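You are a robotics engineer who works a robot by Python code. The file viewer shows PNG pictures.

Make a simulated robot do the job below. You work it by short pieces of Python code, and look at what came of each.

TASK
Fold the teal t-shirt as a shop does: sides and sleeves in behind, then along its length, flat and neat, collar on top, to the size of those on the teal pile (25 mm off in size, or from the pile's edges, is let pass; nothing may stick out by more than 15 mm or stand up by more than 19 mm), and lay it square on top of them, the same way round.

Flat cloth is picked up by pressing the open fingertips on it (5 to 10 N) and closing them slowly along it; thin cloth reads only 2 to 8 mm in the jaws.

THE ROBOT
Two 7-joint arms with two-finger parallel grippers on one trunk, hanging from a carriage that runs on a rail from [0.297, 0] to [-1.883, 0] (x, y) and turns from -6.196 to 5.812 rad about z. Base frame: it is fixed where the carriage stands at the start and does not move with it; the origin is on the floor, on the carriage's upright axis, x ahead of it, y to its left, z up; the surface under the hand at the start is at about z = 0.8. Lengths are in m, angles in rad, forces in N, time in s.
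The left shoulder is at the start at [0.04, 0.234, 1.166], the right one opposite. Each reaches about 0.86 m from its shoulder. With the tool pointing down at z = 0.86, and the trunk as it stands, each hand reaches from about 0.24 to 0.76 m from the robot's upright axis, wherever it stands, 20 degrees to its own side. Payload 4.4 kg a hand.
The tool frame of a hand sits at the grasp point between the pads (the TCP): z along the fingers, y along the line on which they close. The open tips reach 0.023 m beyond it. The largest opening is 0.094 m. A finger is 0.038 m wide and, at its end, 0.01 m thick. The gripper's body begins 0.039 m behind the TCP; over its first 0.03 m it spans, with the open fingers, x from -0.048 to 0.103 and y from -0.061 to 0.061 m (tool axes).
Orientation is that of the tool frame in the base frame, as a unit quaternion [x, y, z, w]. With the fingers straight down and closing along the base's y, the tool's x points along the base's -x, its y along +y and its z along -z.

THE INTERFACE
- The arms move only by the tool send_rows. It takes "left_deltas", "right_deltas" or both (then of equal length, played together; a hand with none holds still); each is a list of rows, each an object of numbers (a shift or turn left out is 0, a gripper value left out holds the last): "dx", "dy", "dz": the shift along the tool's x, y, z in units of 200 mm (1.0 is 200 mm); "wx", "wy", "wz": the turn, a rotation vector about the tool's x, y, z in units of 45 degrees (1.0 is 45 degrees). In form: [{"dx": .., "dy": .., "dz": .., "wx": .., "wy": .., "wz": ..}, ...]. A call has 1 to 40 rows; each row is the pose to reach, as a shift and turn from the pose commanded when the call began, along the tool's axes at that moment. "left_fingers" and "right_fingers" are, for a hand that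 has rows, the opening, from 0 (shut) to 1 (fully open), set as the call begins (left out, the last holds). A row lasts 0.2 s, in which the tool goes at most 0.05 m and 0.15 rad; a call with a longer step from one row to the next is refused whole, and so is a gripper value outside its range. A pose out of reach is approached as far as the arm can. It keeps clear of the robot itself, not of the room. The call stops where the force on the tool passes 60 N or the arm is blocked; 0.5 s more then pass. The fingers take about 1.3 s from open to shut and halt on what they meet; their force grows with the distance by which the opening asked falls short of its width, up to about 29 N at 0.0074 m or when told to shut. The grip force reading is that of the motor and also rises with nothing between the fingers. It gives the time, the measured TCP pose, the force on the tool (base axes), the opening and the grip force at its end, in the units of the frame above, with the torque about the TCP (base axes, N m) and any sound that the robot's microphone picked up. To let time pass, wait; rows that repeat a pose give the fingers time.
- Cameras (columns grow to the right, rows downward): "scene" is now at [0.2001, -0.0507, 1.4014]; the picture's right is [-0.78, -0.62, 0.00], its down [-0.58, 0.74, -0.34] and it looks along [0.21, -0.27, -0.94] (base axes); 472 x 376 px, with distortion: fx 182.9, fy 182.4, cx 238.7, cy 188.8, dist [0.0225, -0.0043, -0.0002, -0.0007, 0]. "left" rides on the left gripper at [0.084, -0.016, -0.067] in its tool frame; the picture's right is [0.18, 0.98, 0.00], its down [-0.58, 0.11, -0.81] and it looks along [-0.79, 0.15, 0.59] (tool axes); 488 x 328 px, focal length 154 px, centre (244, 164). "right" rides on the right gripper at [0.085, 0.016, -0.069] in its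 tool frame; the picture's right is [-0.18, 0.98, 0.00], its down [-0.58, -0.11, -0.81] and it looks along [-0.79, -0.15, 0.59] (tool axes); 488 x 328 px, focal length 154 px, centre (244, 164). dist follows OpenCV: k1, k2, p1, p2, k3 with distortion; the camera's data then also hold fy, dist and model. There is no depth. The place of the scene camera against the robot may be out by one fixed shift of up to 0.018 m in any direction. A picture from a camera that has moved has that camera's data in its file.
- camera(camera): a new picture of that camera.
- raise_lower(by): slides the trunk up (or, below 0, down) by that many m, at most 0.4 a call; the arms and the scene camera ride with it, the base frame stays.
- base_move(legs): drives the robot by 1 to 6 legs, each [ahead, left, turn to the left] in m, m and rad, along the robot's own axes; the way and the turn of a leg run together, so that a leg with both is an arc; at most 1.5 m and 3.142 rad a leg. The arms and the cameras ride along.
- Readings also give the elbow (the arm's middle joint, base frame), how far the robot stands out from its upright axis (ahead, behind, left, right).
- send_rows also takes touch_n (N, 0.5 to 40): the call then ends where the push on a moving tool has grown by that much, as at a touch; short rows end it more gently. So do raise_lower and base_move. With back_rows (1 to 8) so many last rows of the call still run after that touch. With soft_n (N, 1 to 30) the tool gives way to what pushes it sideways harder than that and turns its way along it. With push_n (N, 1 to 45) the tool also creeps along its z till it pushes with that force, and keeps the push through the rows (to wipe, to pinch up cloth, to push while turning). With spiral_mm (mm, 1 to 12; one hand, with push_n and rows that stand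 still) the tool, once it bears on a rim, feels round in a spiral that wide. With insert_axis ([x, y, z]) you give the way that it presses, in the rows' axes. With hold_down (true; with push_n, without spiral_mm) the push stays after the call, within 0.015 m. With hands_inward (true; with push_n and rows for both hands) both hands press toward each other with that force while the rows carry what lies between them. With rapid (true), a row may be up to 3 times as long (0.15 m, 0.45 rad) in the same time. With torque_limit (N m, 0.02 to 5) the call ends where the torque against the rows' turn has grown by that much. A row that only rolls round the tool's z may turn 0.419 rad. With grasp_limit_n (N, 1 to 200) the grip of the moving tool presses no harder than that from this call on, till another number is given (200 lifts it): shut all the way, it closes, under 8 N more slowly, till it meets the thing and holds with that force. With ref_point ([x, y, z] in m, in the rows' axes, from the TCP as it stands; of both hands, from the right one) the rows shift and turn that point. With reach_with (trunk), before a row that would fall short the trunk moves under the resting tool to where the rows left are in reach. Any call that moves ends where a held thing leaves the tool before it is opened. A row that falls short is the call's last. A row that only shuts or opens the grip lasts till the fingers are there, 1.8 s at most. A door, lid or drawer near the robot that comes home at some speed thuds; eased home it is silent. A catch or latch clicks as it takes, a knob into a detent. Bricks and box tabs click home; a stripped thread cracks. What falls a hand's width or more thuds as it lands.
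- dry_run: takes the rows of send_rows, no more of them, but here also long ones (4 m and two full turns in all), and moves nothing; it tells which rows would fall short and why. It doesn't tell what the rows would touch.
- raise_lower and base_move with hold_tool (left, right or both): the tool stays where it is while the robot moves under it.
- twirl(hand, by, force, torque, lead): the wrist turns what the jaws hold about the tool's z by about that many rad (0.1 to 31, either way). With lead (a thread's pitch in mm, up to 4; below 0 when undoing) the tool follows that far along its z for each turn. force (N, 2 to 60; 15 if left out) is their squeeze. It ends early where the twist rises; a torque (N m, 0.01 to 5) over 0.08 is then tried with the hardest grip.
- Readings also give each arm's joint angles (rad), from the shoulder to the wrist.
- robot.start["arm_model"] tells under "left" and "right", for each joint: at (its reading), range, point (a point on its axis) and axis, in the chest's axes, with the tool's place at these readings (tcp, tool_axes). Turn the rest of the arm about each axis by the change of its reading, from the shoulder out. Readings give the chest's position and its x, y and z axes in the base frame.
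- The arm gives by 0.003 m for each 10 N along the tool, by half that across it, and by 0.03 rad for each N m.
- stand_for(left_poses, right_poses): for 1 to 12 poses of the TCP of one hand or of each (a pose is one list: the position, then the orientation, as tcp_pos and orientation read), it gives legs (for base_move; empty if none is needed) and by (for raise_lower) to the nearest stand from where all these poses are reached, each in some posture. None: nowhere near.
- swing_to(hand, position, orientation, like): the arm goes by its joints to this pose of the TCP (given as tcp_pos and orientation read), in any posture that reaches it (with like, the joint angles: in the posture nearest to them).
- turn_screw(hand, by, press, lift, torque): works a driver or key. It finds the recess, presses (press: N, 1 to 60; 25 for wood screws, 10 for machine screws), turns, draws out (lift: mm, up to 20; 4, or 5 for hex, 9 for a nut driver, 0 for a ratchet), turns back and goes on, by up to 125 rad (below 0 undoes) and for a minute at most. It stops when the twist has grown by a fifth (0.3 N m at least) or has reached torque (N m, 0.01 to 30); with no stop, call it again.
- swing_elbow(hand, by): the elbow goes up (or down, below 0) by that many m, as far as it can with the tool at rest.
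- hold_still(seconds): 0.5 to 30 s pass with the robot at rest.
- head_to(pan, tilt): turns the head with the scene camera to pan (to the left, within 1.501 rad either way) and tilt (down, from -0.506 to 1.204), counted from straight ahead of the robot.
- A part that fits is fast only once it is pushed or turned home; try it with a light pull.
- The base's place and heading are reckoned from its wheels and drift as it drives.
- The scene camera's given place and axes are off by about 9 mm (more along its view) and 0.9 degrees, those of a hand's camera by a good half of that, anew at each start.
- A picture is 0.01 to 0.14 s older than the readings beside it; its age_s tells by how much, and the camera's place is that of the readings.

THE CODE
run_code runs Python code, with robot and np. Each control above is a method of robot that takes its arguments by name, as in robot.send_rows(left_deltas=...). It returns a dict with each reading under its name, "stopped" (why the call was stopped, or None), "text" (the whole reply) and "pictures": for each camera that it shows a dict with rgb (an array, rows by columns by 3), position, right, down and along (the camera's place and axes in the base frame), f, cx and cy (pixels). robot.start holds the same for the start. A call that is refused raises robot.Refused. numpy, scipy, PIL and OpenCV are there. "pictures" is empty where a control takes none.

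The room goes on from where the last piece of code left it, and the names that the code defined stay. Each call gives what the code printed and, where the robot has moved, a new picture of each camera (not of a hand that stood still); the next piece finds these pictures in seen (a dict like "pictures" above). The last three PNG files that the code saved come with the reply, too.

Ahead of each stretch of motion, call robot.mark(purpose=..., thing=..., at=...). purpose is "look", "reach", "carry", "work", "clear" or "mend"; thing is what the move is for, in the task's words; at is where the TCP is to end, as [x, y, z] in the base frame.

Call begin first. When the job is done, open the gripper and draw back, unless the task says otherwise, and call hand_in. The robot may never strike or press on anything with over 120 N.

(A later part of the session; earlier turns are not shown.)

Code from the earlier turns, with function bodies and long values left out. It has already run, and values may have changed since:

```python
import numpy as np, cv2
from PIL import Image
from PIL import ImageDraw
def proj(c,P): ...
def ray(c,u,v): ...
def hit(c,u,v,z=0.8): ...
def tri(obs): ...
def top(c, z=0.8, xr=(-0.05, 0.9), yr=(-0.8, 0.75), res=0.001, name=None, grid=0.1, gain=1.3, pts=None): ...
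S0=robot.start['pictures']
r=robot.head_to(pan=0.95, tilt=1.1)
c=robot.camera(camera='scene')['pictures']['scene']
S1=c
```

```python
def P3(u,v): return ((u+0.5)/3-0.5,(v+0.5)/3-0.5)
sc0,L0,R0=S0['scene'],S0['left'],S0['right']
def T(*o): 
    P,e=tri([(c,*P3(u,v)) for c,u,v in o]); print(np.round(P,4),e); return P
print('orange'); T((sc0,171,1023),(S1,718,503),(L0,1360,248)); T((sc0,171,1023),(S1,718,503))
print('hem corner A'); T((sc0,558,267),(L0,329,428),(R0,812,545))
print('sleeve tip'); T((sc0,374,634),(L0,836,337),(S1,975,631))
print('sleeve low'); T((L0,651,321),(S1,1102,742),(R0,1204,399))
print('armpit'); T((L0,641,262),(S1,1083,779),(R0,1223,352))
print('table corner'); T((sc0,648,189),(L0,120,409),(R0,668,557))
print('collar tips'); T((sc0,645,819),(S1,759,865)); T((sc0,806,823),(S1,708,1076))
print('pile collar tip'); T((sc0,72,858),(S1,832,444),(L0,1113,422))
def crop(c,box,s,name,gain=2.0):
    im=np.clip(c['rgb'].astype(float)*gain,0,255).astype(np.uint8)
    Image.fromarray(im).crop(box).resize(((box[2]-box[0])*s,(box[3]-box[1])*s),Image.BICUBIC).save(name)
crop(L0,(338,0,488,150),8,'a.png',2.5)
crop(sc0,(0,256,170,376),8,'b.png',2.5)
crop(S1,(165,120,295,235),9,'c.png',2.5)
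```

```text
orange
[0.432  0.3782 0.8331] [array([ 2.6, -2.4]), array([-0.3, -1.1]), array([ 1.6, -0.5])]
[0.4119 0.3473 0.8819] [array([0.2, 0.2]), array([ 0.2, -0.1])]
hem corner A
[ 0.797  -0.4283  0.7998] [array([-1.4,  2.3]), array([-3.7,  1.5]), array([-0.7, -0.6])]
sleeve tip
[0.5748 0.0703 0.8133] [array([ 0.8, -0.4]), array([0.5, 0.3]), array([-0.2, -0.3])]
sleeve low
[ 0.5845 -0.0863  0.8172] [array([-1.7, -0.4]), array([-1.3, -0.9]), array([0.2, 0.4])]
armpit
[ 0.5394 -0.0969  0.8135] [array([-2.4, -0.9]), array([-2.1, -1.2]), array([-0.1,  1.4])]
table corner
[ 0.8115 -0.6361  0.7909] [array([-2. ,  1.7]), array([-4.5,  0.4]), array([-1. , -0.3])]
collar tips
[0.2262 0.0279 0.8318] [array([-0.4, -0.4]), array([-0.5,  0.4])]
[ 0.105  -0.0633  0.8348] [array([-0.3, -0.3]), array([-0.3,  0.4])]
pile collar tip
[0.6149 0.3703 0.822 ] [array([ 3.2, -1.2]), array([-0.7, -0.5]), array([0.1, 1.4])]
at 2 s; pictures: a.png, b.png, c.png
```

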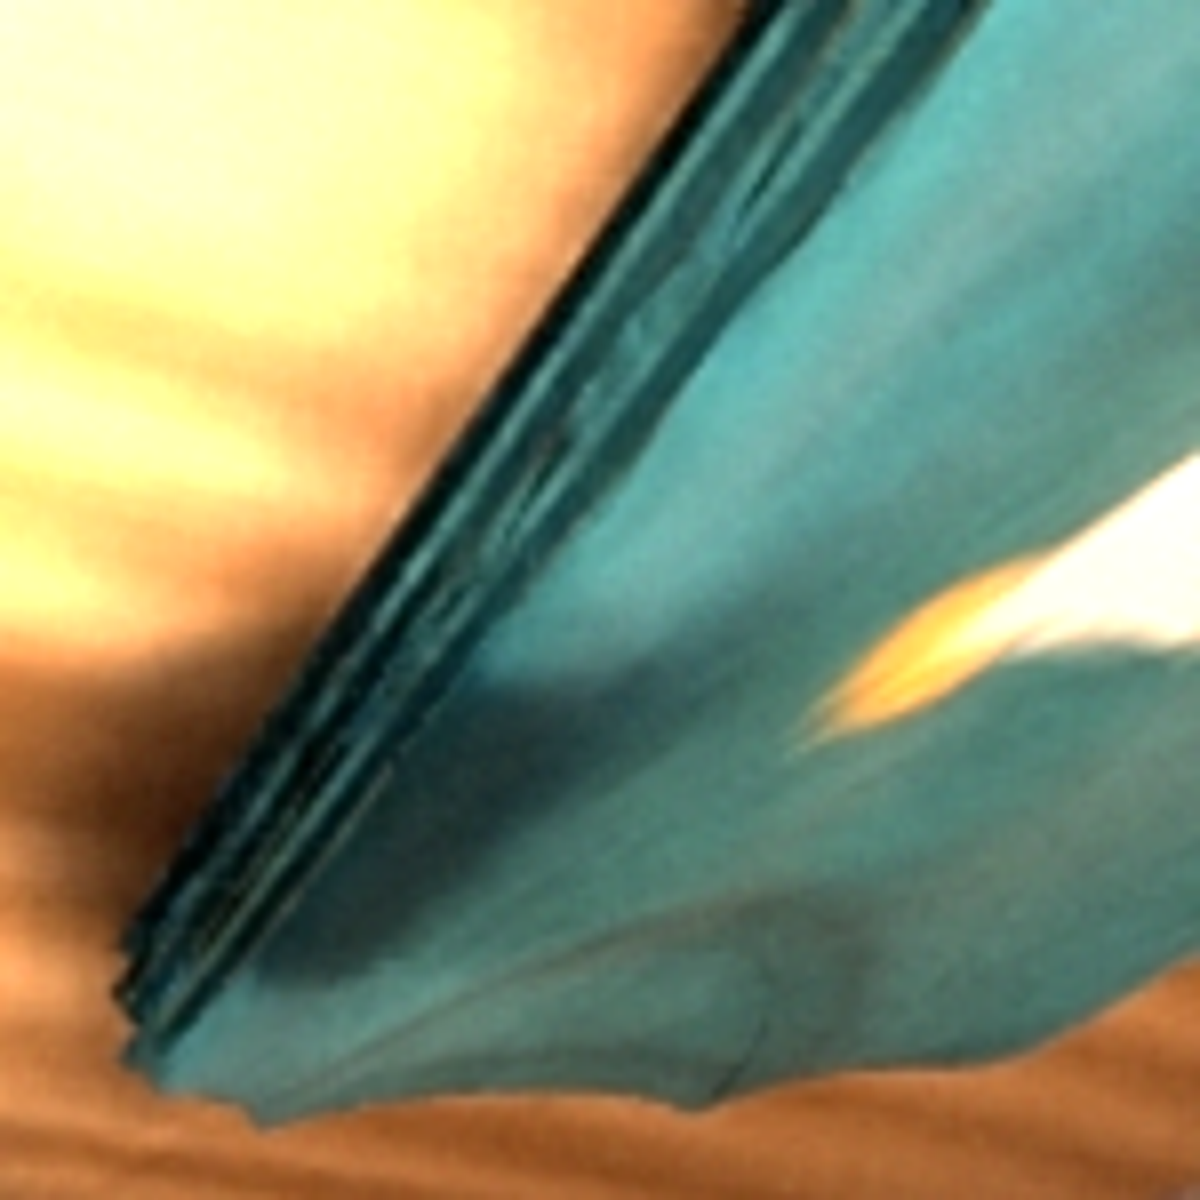

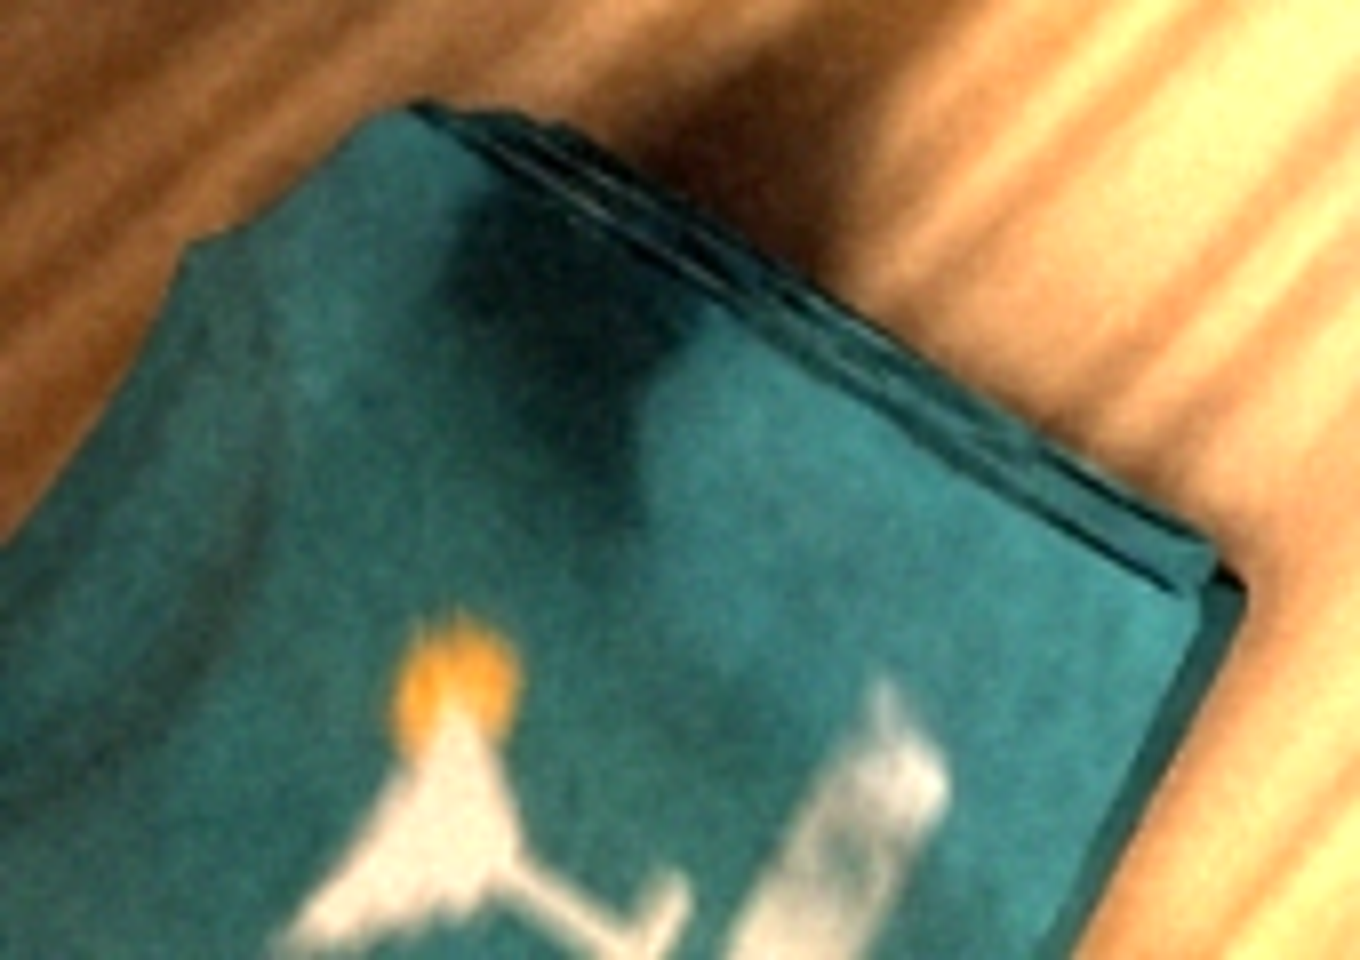

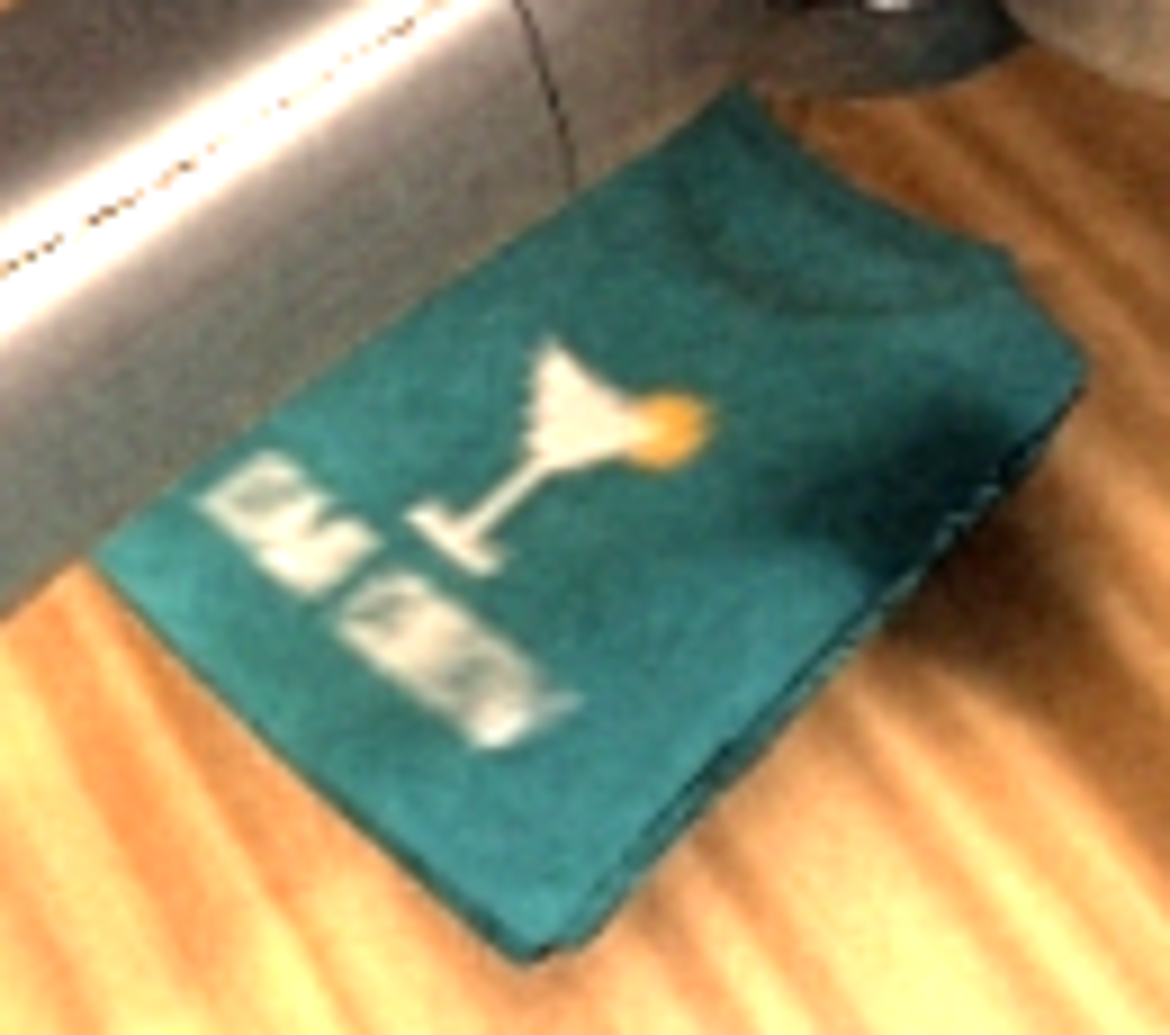

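```python
from scipy.spatial.transform import Rotation as Ro, Slerp
from scipy.optimize import least_squares
last=robot.start
def crops(c,pts,h=12,s=14,name='a.png',gain=1.8,cols=4,mark=True):
    im=np.clip(c['rgb'].astype(float)*gain,0,255).astype(np.uint8)
    n=len(pts); W=2*h*s; out=Image.new('RGB',(W*min(cols,n),W*((n+cols-1)//cols)))
    for i,(u,v) in enumerate(pts):
        M=np.array([[1/s,0,u-h],[0,1/s,v-h]],float)
        t=cv2.warpAffine(im,M,(W,W),flags=cv2.INTER_CUBIC|cv2.WARP_INVERSE_MAP)
        I=Image.fromarray(t); D=ImageDraw.Draw(I)
        if mark:
            D.ellipse([W/2-3,W/2-3,W/2+3,W/2+3],outline=(255,0,0))
        D.text((3,3),f'{i}: {u:.1f},{v:.1f}',fill=(255,255,0)); D.rectangle([0,0,W-1,W-1],outline=(0,0,0))
        out.paste(I,((i%cols)*W,(i//cols)*W))
    out.save(name)
crop(sc0,(60,100,190,220),10,'a.png',2.2)
crop(sc0,(265,30,375,125),12,'b.png',2.2)
crop(S1,(335,185,472,330),9,'c.png',2.2)
```

```text
at 2 s; pictures: a.png, b.png, c.png
```

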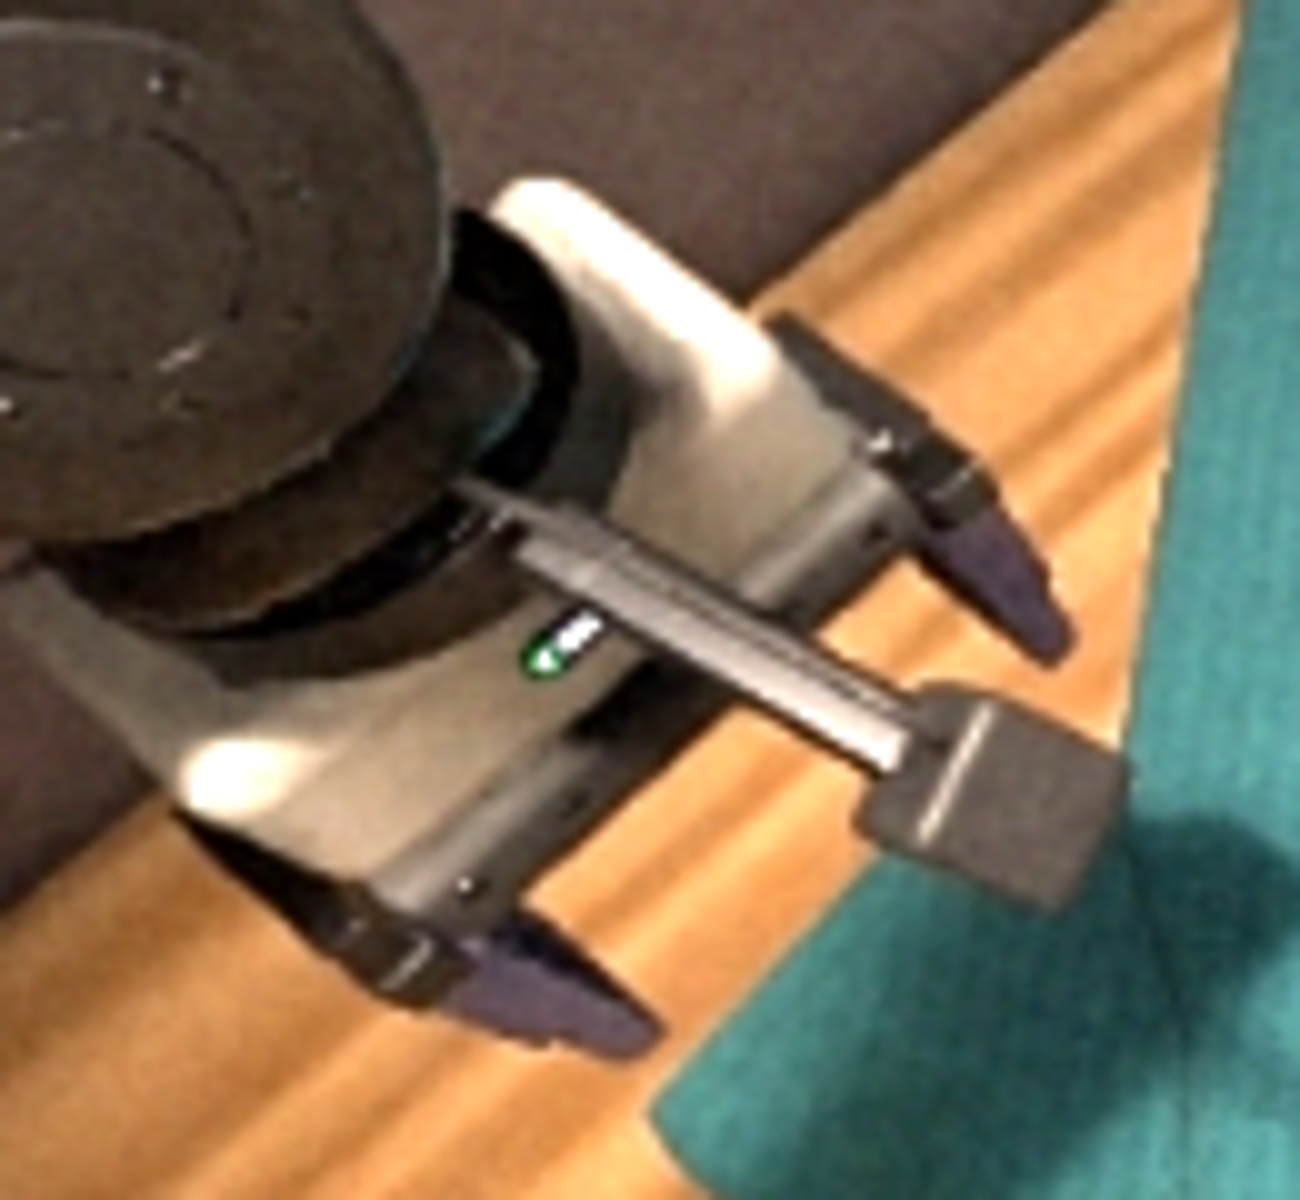

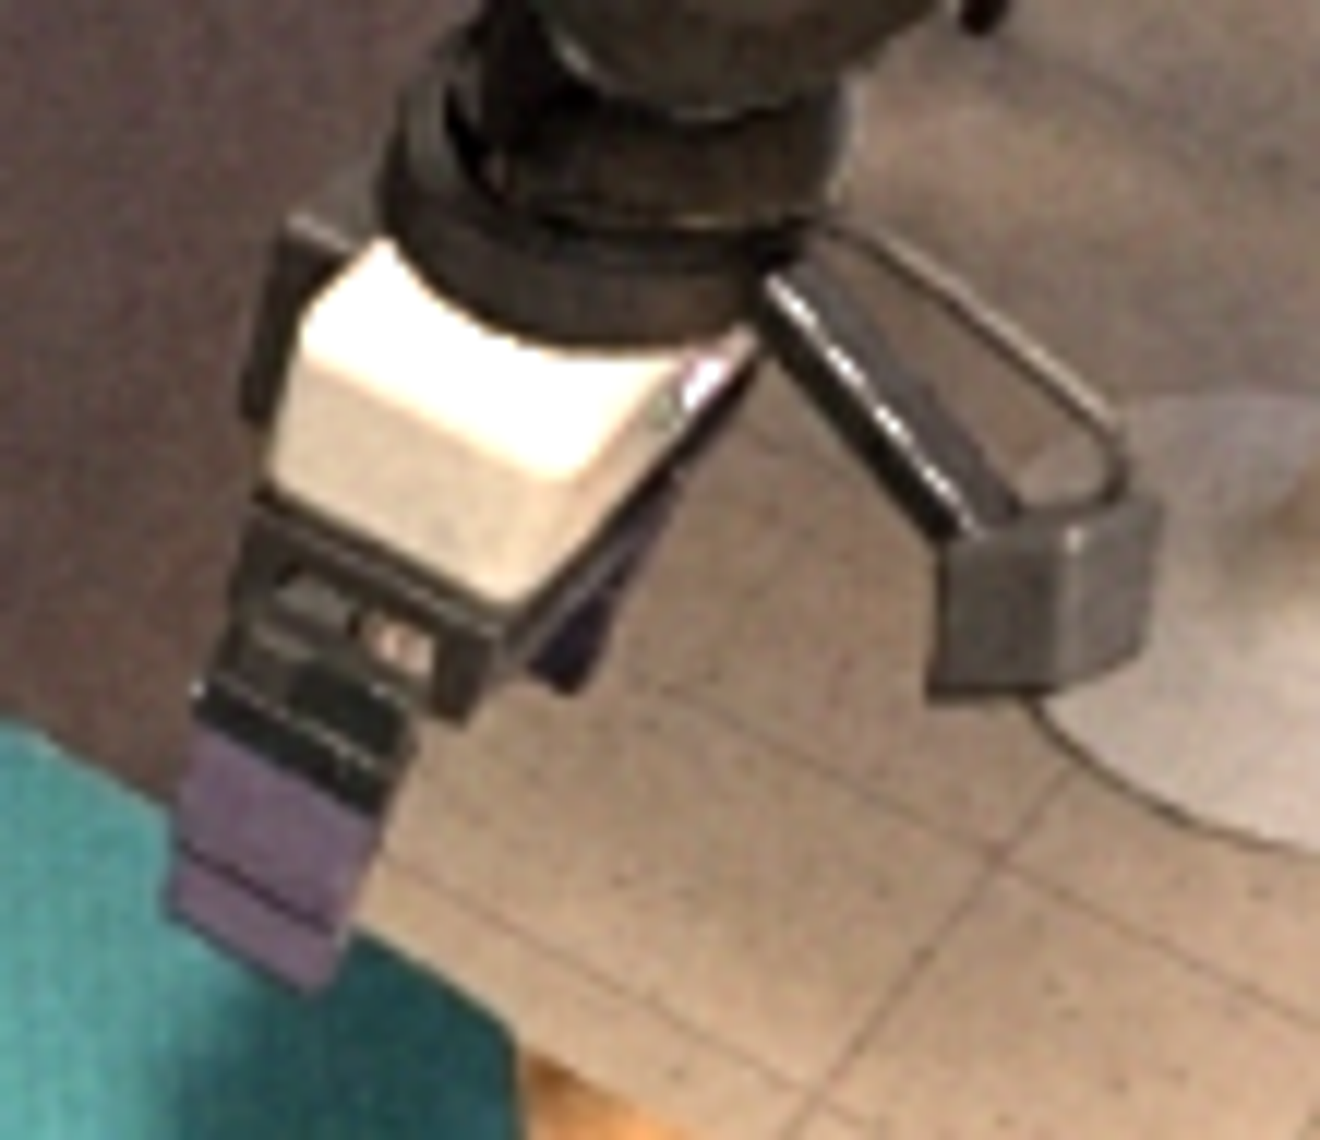

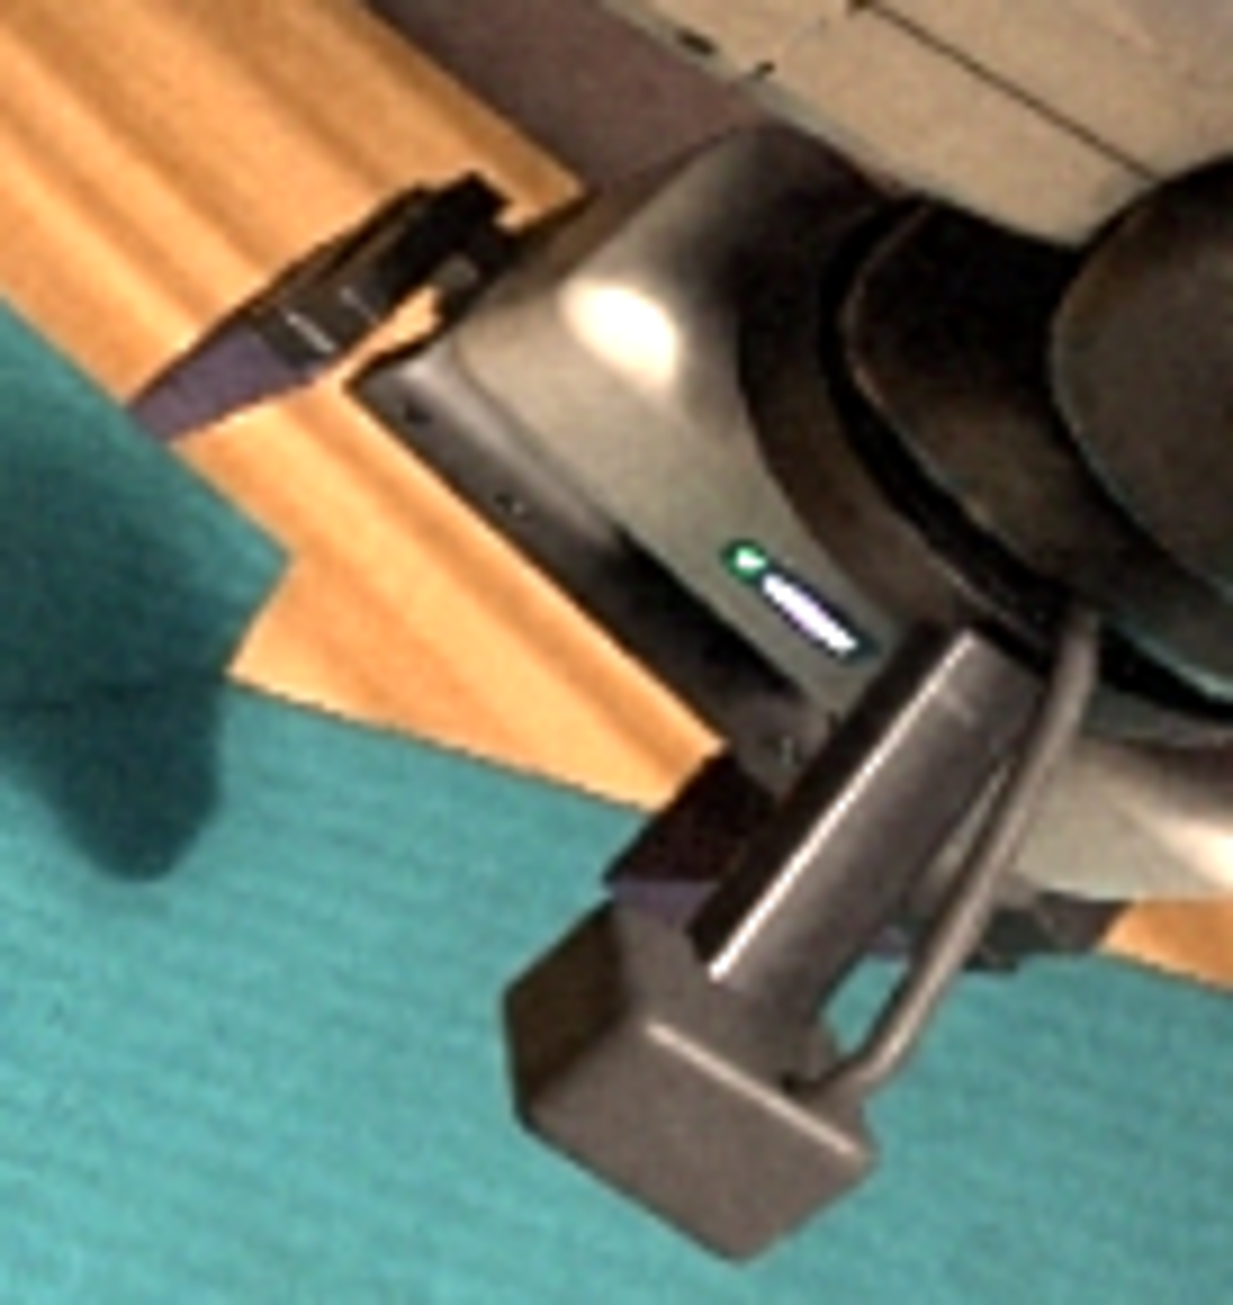

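```python
def cc(c,d,shift=None):
    Rm=np.stack([c['right'],c['down'],c['along']],1)
    U,_,Vt=np.linalg.svd(Rm); Rm=U@Vt
    R2=Rm@Ro.from_rotvec(d[3:6]).as_matrix()
    o=dict(c); o['position']=np.asarray(c['position'])+Rm@d[:3]+(0 if shift is None else shift)
    o['right'],o['down'],o['along']=R2.T
    return o
def pose(r,h): return np.array(r[h+'_tcp_pos'],float), Ro.from_quat(r[h+'_orientation']).as_matrix()
def tp(r,h,p): P,Rm=pose(r,h); return P+Rm@np.array(p)
st=robot.start
views={'sc0':('scene',sc0),'sc1':('scene',S1),'L0':('left',L0),'R0':('right',R0)}
known=[('sc0',tp(st,'left',[.019,.047,.023]),(126.0,202.7)),('sc0',tp(st,'left',[.019,-.047,.023]),(165.0,166.2)),
 ('sc1',tp(st,'left',[.019,.047,.023]),(352.8,233.4)),('sc1',tp(st,'left',[.019,-.047,.023]),(401.5,282.5)),
 ('sc0',tp(st,'right',[-.019,.056,.023]),(278.1,105.2)),('sc0',tp(st,'right',[.019,.056,.023]),(290.5,112.2)),
 ('L0',tp(st,'left',[.019,-.047,.023]),P3(561,338)),('L0',tp(st,'left',[.019,.047,.023]),P3(921,392)),
 ('L0',tp(st,'left',[-.019,-.047,.023]),P3(577,438)),('L0',tp(st,'left',[-.019,.047,.023]),P3(866,470)),
 ('R0',tp(st,'right',[.019,-.047,.023]),P3(529,381)),('R0',tp(st,'right',[.019,.047,.023]),P3(946,315)),
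 ('R0',tp(st,'right',[-.019,-.047,.023]),P3(594,470)),('R0',tp(st,'right',[-.019,.047,.023]),P3(923,435))]
for v,P,uv in known: print(v,np.round(proj(views[v][1],P)-uv,1))
feat={ # name:(height above table or None, obs)
 'hemA':(0.002,[('sc0',P3(558,267)),('L0',P3(329,428)),('R0',P3(812,545))]),
 'tipA':(0.002,[('sc0',P3(374,634)),('L0',P3(836,337)),('sc1',P3(975,631))]),
 'cuffA':(0.002,[('L0',P3(651,321)),('sc1',P3(1102,742)),('R0',P3(1204,399))]),
 'pitA':(0.002,[('L0',P3(641,262)),('sc1',P3(1083,779)),('R0',P3(1223,352))]),
 'tabFR':(0.0,[('sc0',P3(648,189)),('L0',P3(120,409)),('R0',P3(668,557))]),
 'colA':(0.002,[('sc0',P3(645,819)),('sc1',P3(759,865))]),
 'colB':(0.002,[('sc0',P3(806,823)),('sc1',P3(708,1076))]),
 'shA':(0.002,[('sc0',P3(516,747)),('sc1',P3(847,745)),('L0',P3(953,8))]),
 'hemBedge':(0.0,[('sc0',P3(925,352)),('R0',P3(433,172))]),
 'tabNR':(0.0,[('sc0',P3(1104,455))]),
 'tabNL':(0.0,[('sc1',P3(311,418))]),
 'tabFL':(0.0,[('L0',P3(1275,535))]),
 'pitB':(0.002,[('sc0',P3(947,554))]),
 'cuffB':(0.002,[('sc0',P3(990,536))]),
 'orange':(None,[('sc0',(56.6,341.5)),('sc1',(238.7,167.3)),('L0',(452.5,82.5))]),
 'pcolR':(None,[('sc0',(23.2,286.0)),('sc1',(276.5,147.3)),('L0',(370.2,140.6))]),
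 'pcornR':(None,[('sc0',(49.5,269.2)),('sc1',(285.2,159.7)),('L0',(357.3,135.3))]),
}
for v in views:
    pts=[o[1] for k,f in feat.items() for o in f[1] if o[0]==v]
    crops(views[v][1],pts,h=8,s=16,name=f'cr_{v}.png',cols=5)
```

```text
sc0 [ 4.1 -0.1]
sc0 [0.3 2.6]
sc1 [-3.3  0.7]
sc1 [-7.5 -3.9]
sc0 [-3.8  3.4]
sc0 [-4.   3.6]
L0 [-8.3 -7.4]
L0 [ 3.4 -4.5]
L0 [-6.8 -1.2]
L0 [0.5 0.8]
R0 [1.9 0.3]
R0 [-7.2  1.7]
R0 [1.2 1.5]
R0 [-5.9  0.5]
at 2 s; pictures: cr_sc1.png, cr_L0.png, cr_R0.png
```

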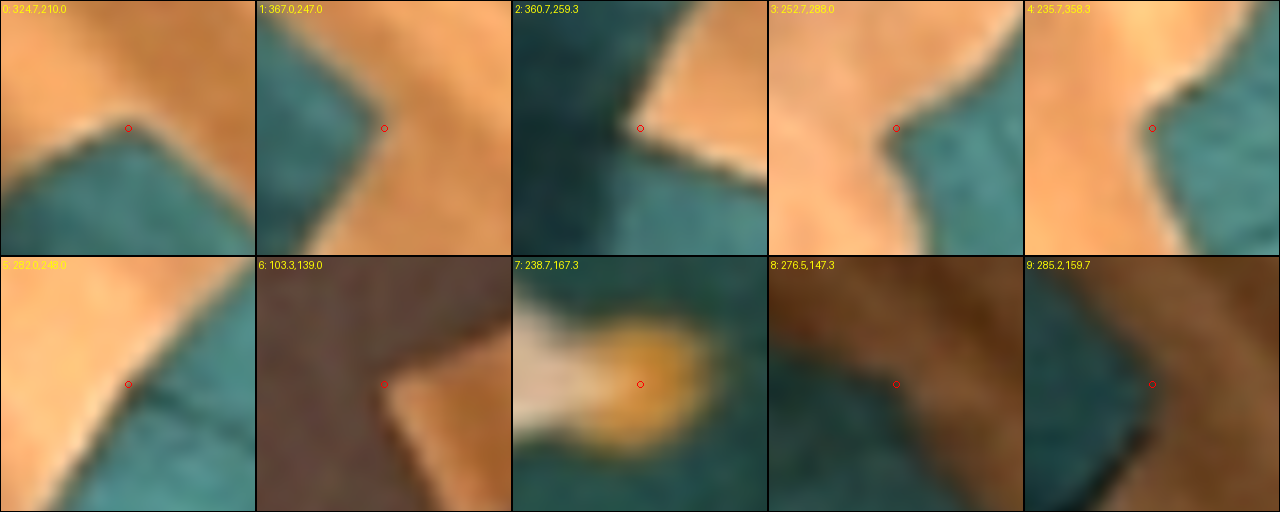

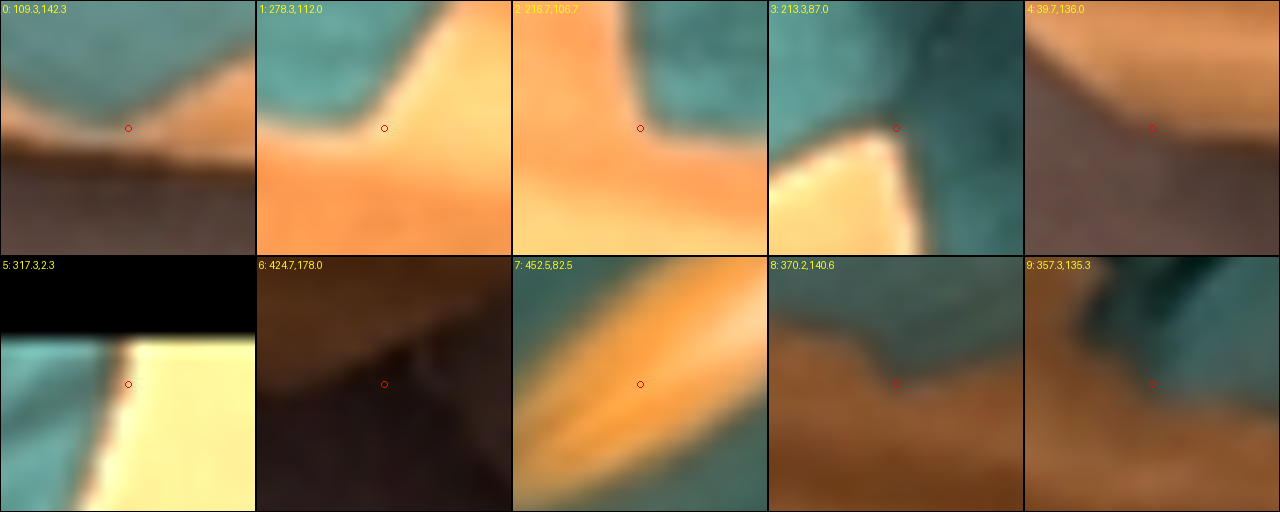

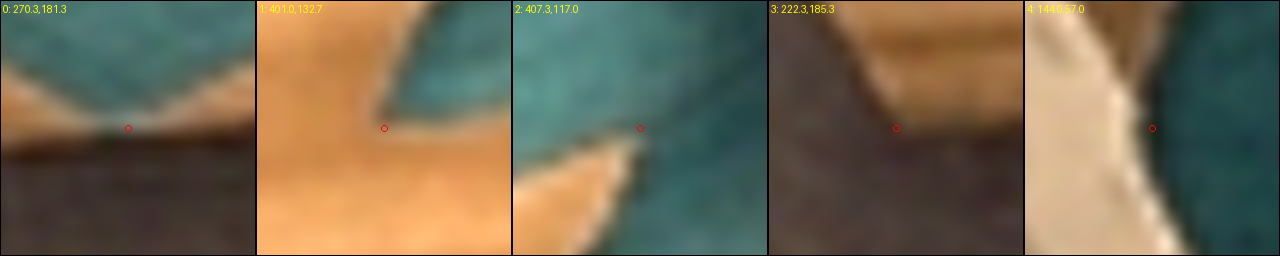

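View /workdir/runs/start0/cr_sc0.png

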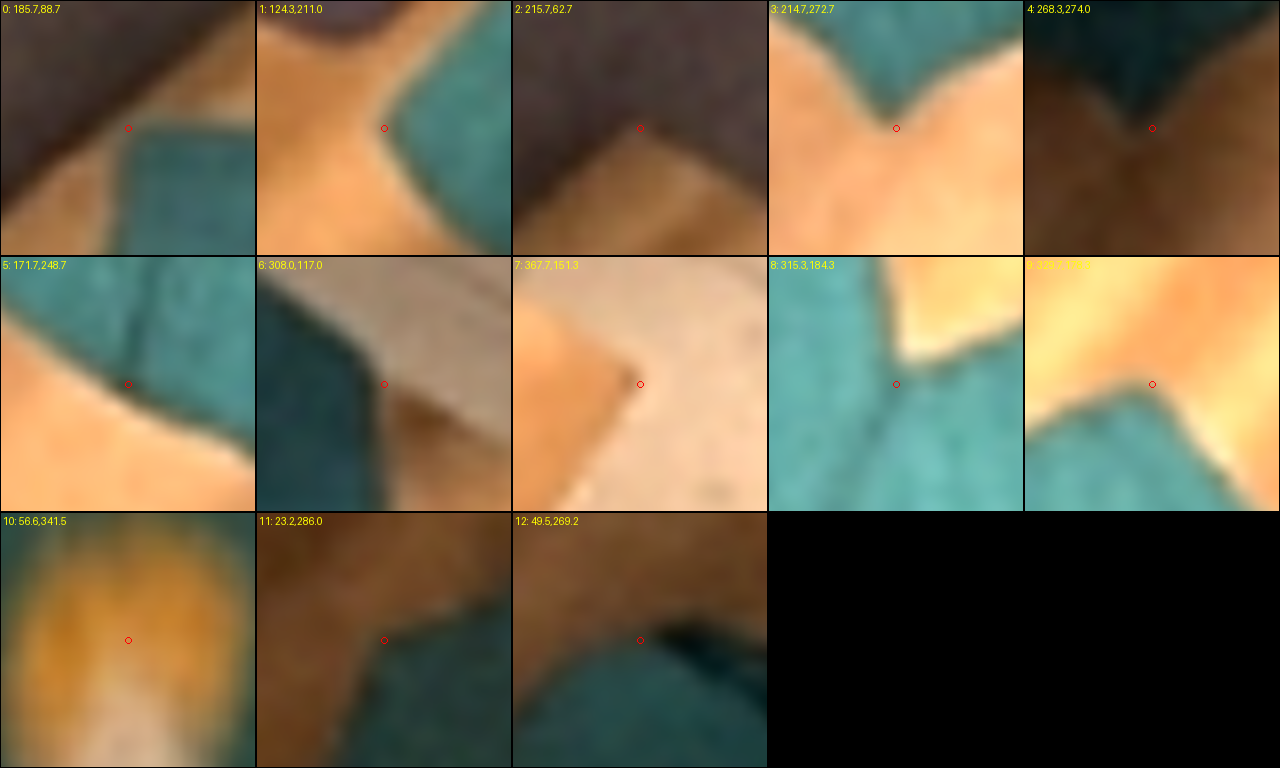

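```python
feat={
 'hemA':(0.002,[('sc0',(185.5,88.5)),('L0',(108.3,142.6)),('R0',(270.2,181.5))]),
 'tipA':(0.002,[('sc0',(124.0,211.1)),('L0',(277.1,112.0)),('sc1',(324.9,209.2))]),
 'cuffA':(0.002,[('L0',(217.0,107.0)),('sc1',(367.3,246.2)),('R0',(400.3,132.7))]),
 'pitA':(0.002,[('L0',(213.1,86.5)),('sc1',(359.5,259.3)),('R0',(407.5,117.3))]),
 'tabFR':(0.0,[('sc0',(215.7,62.5)),('L0',(39.3,136.3)),('R0',(222.6,185.6))]),
 'colA':(0.002,[('sc0',(214.2,273.2)),('sc1',(251.4,288.6))]),
 'colB':(0.002,[('sc0',(267.3,274.6)),('sc1',(234.8,357.9))]),
 'shA':(0.002,[('sc0',(171.6,249.0)),('sc1',(282.2,248.0)),('L0',(316.5,2.3))]),
 'hemBedge':(0.0,[('sc0',(307.8,116.9)),('R0',(142.7,55.0))]),
 'tabNR':(0.0,[('sc0',(367.9,151.0))]),
 'tabNL':(0.0,[('sc1',(103.0,139.0))]),
 'pitB':(0.002,[('sc0',(315.5,183.7))]),
 'cuffB':(0.002,[('sc0',(329.4,177.7))]),
 'orange':(None,[('sc0',(56.8,341.3)),('sc1',(238.5,167.4)),('L0',(452.0,82.5))]),
 'pcolR':(None,[('sc0',(23.2,286.0)),('sc1',(276.5,147.3)),('L0',(370.2,140.9))]),
 'pcornR':(None,[('sc0',(49.5,269.2)),('sc1',(285.4,159.9)),('L0',(357.3,135.5))]),
}
tips=[('sc0',st,'left',(1,1,0),(126.0,202.7)),('sc0',st,'left',(1,-1,0),(165.0,166.2)),
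 ('sc1',st,'left',(1,1,0),(352.8,233.4)),('sc1',st,'left',(1,-1,0),(401.5,282.5)),
 ('sc0',st,'right',(-1,1,1),(278.1,105.2)),('sc0',st,'right',(1,1,1),(290.5,112.2)),
 ('L0',st,'left',(1,-1,0),P3(561,338)),('L0',st,'left',(1,1,0),P3(921,392)),
 ('L0',st,'left',(-1,-1,0),P3(577,438)),('L0',st,'left',(-1,1,0),P3(866,470)),
 ('R0',st,'right',(1,-1,0),P3(529,381)),('R0',st,'right',(1,1,0),P3(946,315)),
 ('R0',st,'right',(-1,-1,0),P3(594,470)),('R0',st,'right',(-1,1,0),P3(923,435))]
CAL={}
def cal(c,kind): return cc(c,CAL[kind],CAL['shift'] if kind=='scene' else None)
def BA(zt_prior=(0.8,0.008),verbose=True):
    names=list(feat)
    x0=np.concatenate([np.zeros(21),[0.8,0.019,0.047,0.023]]+[hit(views[feat[n][1][0][0]][1],*feat[n][1][0][1],0.8) for n in names])
    def un(x):
        CAL.update(scene=x[0:6],left=x[6:12],right=x[12:18],shift=x[18:21],zt=x[21])
        return {n:x[25+3*i:28+3*i] for i,n in enumerate(names)}
    def res(x,show=False):
        Pt=un(x); V={k:cal(c,kind) for k,(kind,c) in views.items()}; r=[]
        r+=list(x[0:6]/[.005,.005,.008,.01,.01,.01]); r+=list(x[6:12]/[.003,.003,.004,.006,.006,.006]); r+=list(x[12:18]/[.003,.003,.004,.006,.006,.006]); r+=list(x[18:21]/.006)
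        r+=[(x[21]-zt_prior[0])/zt_prior[1],(x[22]-.019)/.001,(x[23]-.047)/.0007,(x[24]-.023)/.0007]
        for n in names:
            h,obs=feat[n]
            if h is not None: r.append((Pt[n][2]-x[21]-h)/.001)
            for v,uv in obs:
                e=proj(V[v],Pt[n])-uv; r+=list(e/(0.5 if h is not None else 0.8))
                if show: print('   ',n,v,np.round(e,1))
        for v,rr,h,(sx,sy,o),uv in tips:
            e=proj(V[v],tp(rr,h,[sx*x[22],sy*(x[23]-0.047+rr[h+'_grip_width']/2+0.008*o),x[24]]))-uv; r+=list(e/1.0)
            if show: print('    tip',v,np.round(e,1))
        if 'tabNL' in Pt: r+=[(Pt['tabNR'][0]-Pt['tabNL'][0])/.004,(Pt['tabNR'][1]-Pt['tabFR'][1])/.003]
        return np.array(r)
    s=least_squares(res,x0,x_scale=0.01,loss='soft_l1',f_scale=2)
    res(s.x,verbose); Pt=un(s.x)
    print('cost',s.cost,{k:np.round(v,4) for k,v in CAL.items()},np.round(s.x[22:25],4))
    for n in names: print(n,np.round(Pt[n],4))
    return Pt
Pt=BA()
top(cal(L0,'left'),z=Pt['orange'][2],xr=(0.15,0.7),yr=(0.15,0.7),res=0.0006,name='a.png',gain=2.2,grid=0.05)
top(cal(S1,'scene'),z=Pt['orange'][2],xr=(0.15,0.7),yr=(0.15,0.7),res=0.0006,name='b.png',gain=2.2,grid=0.05);
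```

```text
hemA sc0 [0.3 0.3]
    hemA L0 [-0.1  0.4]
    hemA R0 [ 0.1 -0. ]
    tipA sc0 [ 0.1 -0.2]
    tipA L0 [0.5 0.2]
    tipA sc1 [0.1 0.3]
    cuffA L0 [0.2 0. ]
    cuffA sc1 [-0.2  0. ]
    cuffA R0 [-0.4 -0.1]
    pitA L0 [0.1 0.3]
    pitA sc1 [0.  0.3]
    pitA R0 [-0.  -0.2]
    tabFR sc0 [-0.3 -0.1]
    tabFR L0 [-0.1 -0.3]
    tabFR R0 [0.4 0.2]
    colA sc0 [ 0.2 -0.1]
    colA sc1 [-0.  -0.2]
    colB sc0 [ 0.4 -0.2]
    colB sc1 [-0.1 -0.2]
    shA sc0 [-0.2  0.1]
    shA sc1 [0.3 0.2]
    shA L0 [ 0.  -0.1]
    hemBedge sc0 [-0.3 -0.7]
    hemBedge R0 [ 0.1 -0.3]
    tabNR sc0 [ 0.1 -0.1]
    tabNL sc1 [ 0.1 -0. ]
    pitB sc0 [0. 0.]
    cuffB sc0 [0. 0.]
    orange sc0 [-0.2 -0. ]
    orange sc1 [ 0.4 -0.3]
    orange L0 [-0.  -0.5]
    pcolR sc0 [0.1 0.4]
    pcolR sc1 [0.3 0. ]
    pcolR L0 [-0.1  0.2]
    pcornR sc0 [-0.6  0.1]
    pcornR sc1 [0.3 0.8]
    pcornR L0 [-0.2 -0.4]
    tip sc0 [ 0.2 -0.2]
    tip sc0 [-0.8  0.5]
    tip sc1 [-0.3  0.5]
    tip sc1 [-0.5 -0.5]
    tip sc0 [0.3 0.2]
    tip sc0 [0.1 0.4]
    tip L0 [ 0.2 -0.3]
    tip L0 [-0.3 -0.1]
    tip L0 [-0.8 -0.4]
    tip L0 [-0.1  0.7]
    tip R0 [ 0.2 -0.3]
    tip R0 [0.1 0.2]
    tip R0 [-0.2  1.1]
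    tip R0 [-0.2 -0.1]
cost 19.819996214260645 {'scene': array([ 0.    ,  0.0045,  0.0094,  0.004 , -0.0028, -0.0034]), 'left': array([-0.0018, -0.0005, -0.0121, -0.0054, -0.0007,  0.0003]), 'right': array([-0.0004,  0.    ,  0.006 ,  0.004 , -0.0076, -0.0073]), 'shift': array([ 0.0065, -0.0017, -0.0081]), 'zt': np.float64(0.7978)} [0.0182 0.0477 0.0229]
hemA [ 0.7947 -0.4312  0.7997]
tipA [0.5815 0.0718 0.7996]
cuffA [ 0.5946 -0.0861  0.8005]
pitA [ 0.5439 -0.0976  0.7999]
tabFR [ 0.8019 -0.6295  0.7976]
colA [0.2324 0.0291 0.7999]
colB [ 0.1101 -0.0642  0.7999]
shA [0.3775 0.0602 0.7997]
hemBedge [ 0.3189 -0.6289  0.7978]
tabNR [ 0.0635 -0.6283  0.7977]
tabNL [0.0625 0.8299 0.7978]
pitB [ 0.1462 -0.3964  0.7998]
cuffB [ 0.1204 -0.4456  0.7998]
orange [0.4235 0.3578 0.8495]
pcolR [0.6004 0.3543 0.8367]
pcornR [0.5747 0.281  0.8531]
at 2 s; pictures: a.png, b.png
```

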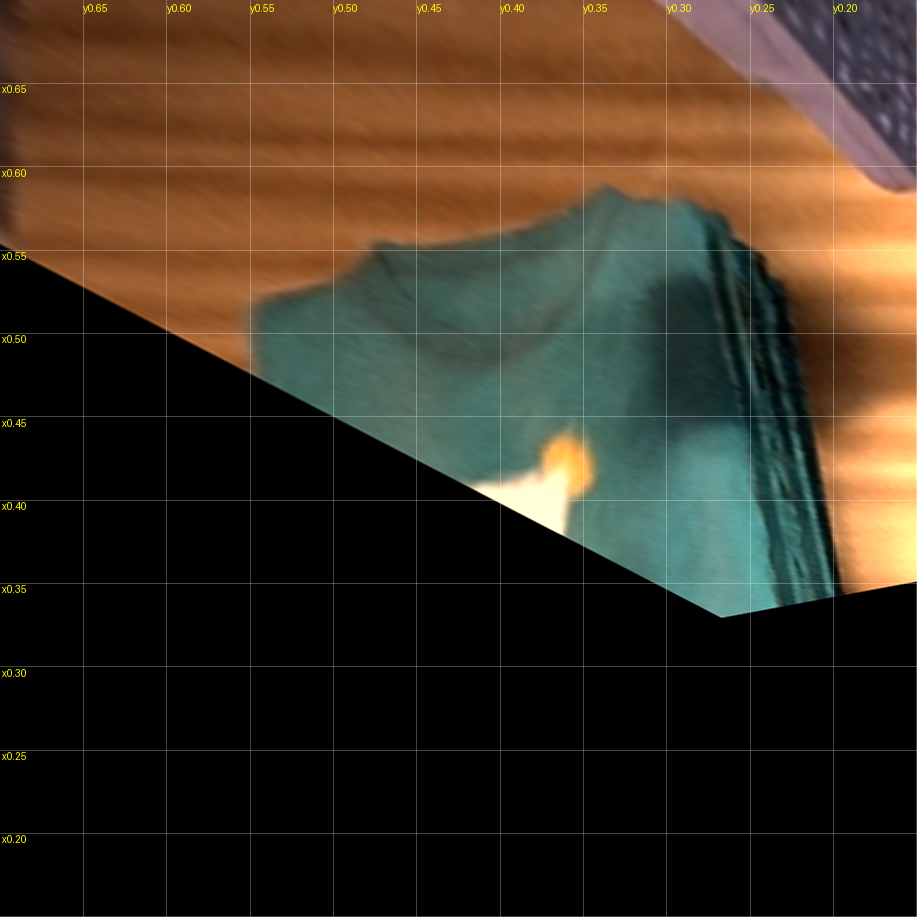

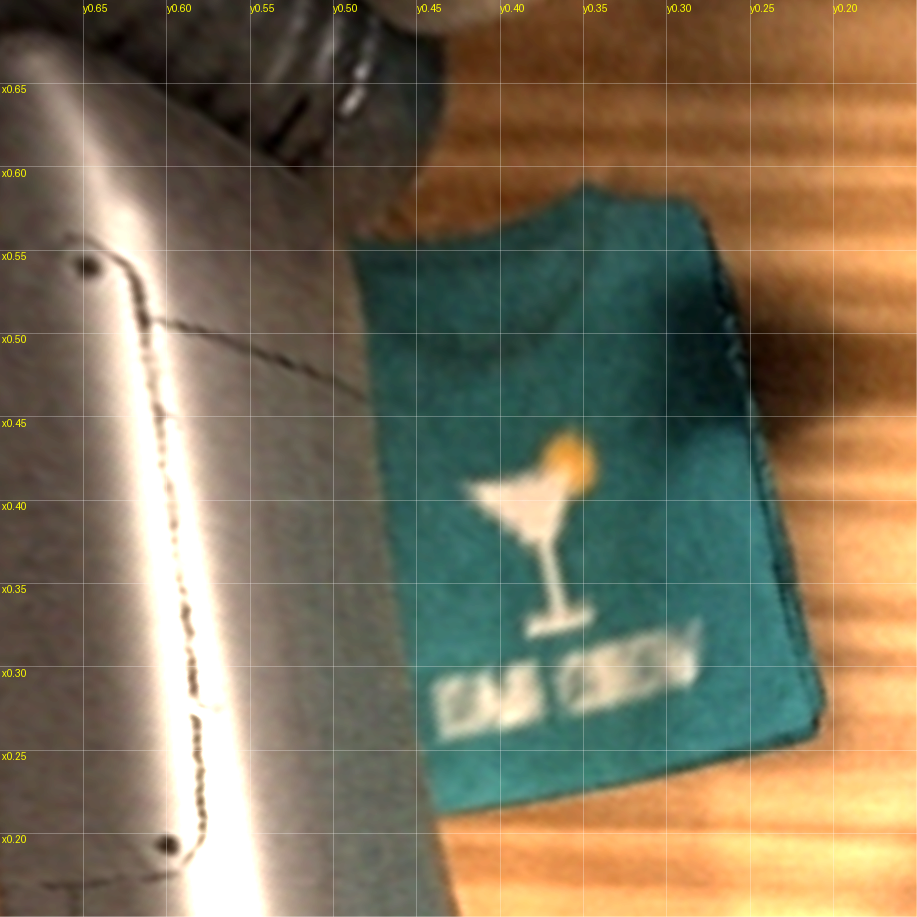

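```python
D=np.pi/180
ZT=0.798
def Rd(psi,tilt=0,pitch=0):
    # fingers down, closing along direction psi (deg); tilt>0: body leans toward -y_tool ; pitch about y_tool
    y=np.array([np.cos(psi*D),np.sin(psi*D),0]); z=np.array([0,0,-1.]); x=np.cross(y,z)
    return np.stack([x,y,z],1)@Ro.from_rotvec([-tilt*D,0,0]).as_matrix()@Ro.from_rotvec([0,pitch*D,0]).as_matrix()
print(Rd(0,30)[:,2])
def rows_from(p0,R0,poses):
    out=[]
    for p,Rm in poses:
        d=R0.T@(np.asarray(p)-p0)/0.2; w=Ro.from_matrix(R0.T@Rm).as_rotvec()/(np.pi/4)
        out.append(dict(dx=float(d[0]),dy=float(d[1]),dz=float(d[2]),wx=float(w[0]),wy=float(w[1]),wz=float(w[2])))
    return out
def dry(h,poses,stance=None):
    p0,R0=pose(last,h)
    if stance is not None:
        x,y,th=last['robot x, y, heading']; x=last['chest position'][0]
        Rz=Ro.from_rotvec([0,0,th-stance[1]*D]).as_matrix(); dz=stance[2] if len(stance)>2 else 0
        poses=[(Rz@(np.asarray(p)-[stance[0],0,dz])+[x,0,0],Rz@Rm) for p,Rm in poses]
    r=robot.dry_run(**{h+'_deltas':rows_from(p0,R0,poses)}); return r['text']
LA=[((0.56,0.05,0.823),Rd(40)),((0.72,0.06,0.84),Rd(20)),((0.62,0.01,1.03),Rd(17,10)),((0.45,-0.04,0.98),Rd(17,25)),((0.345,-0.07,0.835),Rd(17,35))]
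RA=[((0.70,-0.39,0.9),Rd(37)),((0.733,-0.39,0.823),Rd(37)),((0.73,-0.42,0.92),Rd(17,10)),((0.605,-0.474,0.835),Rd(17,35))]
for stn in [(0,0),(0.04,0),(0.02,10),(0.07,0),(0.05,10)]:
    print(stn); print(' L',dry('left',LA,stn)); print(' R',dry('right',RA,stn))
q=lambda p,Rm: list(map(float,p))+list(map(float,Ro.from_matrix(Rm).as_quat()))
print(robot.stand_for(left_poses=[q(*a) for a in LA],right_poses=[q(*a) for a in RA])['text'])
```

```text
[ 0.5        0.        -0.8660254]
(0, 0)
 L left hand would fall short: row 2 (row 2: the arm is stretched; short by 0.02 m and 0.035 rad; another posture of the arm reaches the last pose; with reach_with the robot looks for a place from which the rows are in reach)
 R right hand would fall short: row 2, 3 (row 2: the arm is stretched; short by 0.052 m and 0.0 rad; another posture of the arm reaches the last pose; with reach_with the robot looks for a place from which the rows are in reach)
(0.04, 0)
 L every row is in reach
 R every row is in reach
(0.02, 10)
 L left hand would fall short: row 2, 3 (row 2: the arm is stretched; short by 0.043 m and 0.087 rad; another posture of the arm reaches the last pose; with reach_with the robot looks for a place from which the rows are in reach)
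 R every row is in reach
(0.07, 0)
 L every row is in reach
 R every row is in reach
(0.05, 10)
 L left hand would fall short: row 2 (row 2: the arm is stretched; short by 0.011 m and 0.017 rad; another posture of the arm reaches the last pose; with reach_with the robot looks for a place from which the rows are in reach)
 R every row is in reach
legs: [[0.2249, 0.0, 0.0]]
by: 0.1
at 2 s; pictures: scene
```

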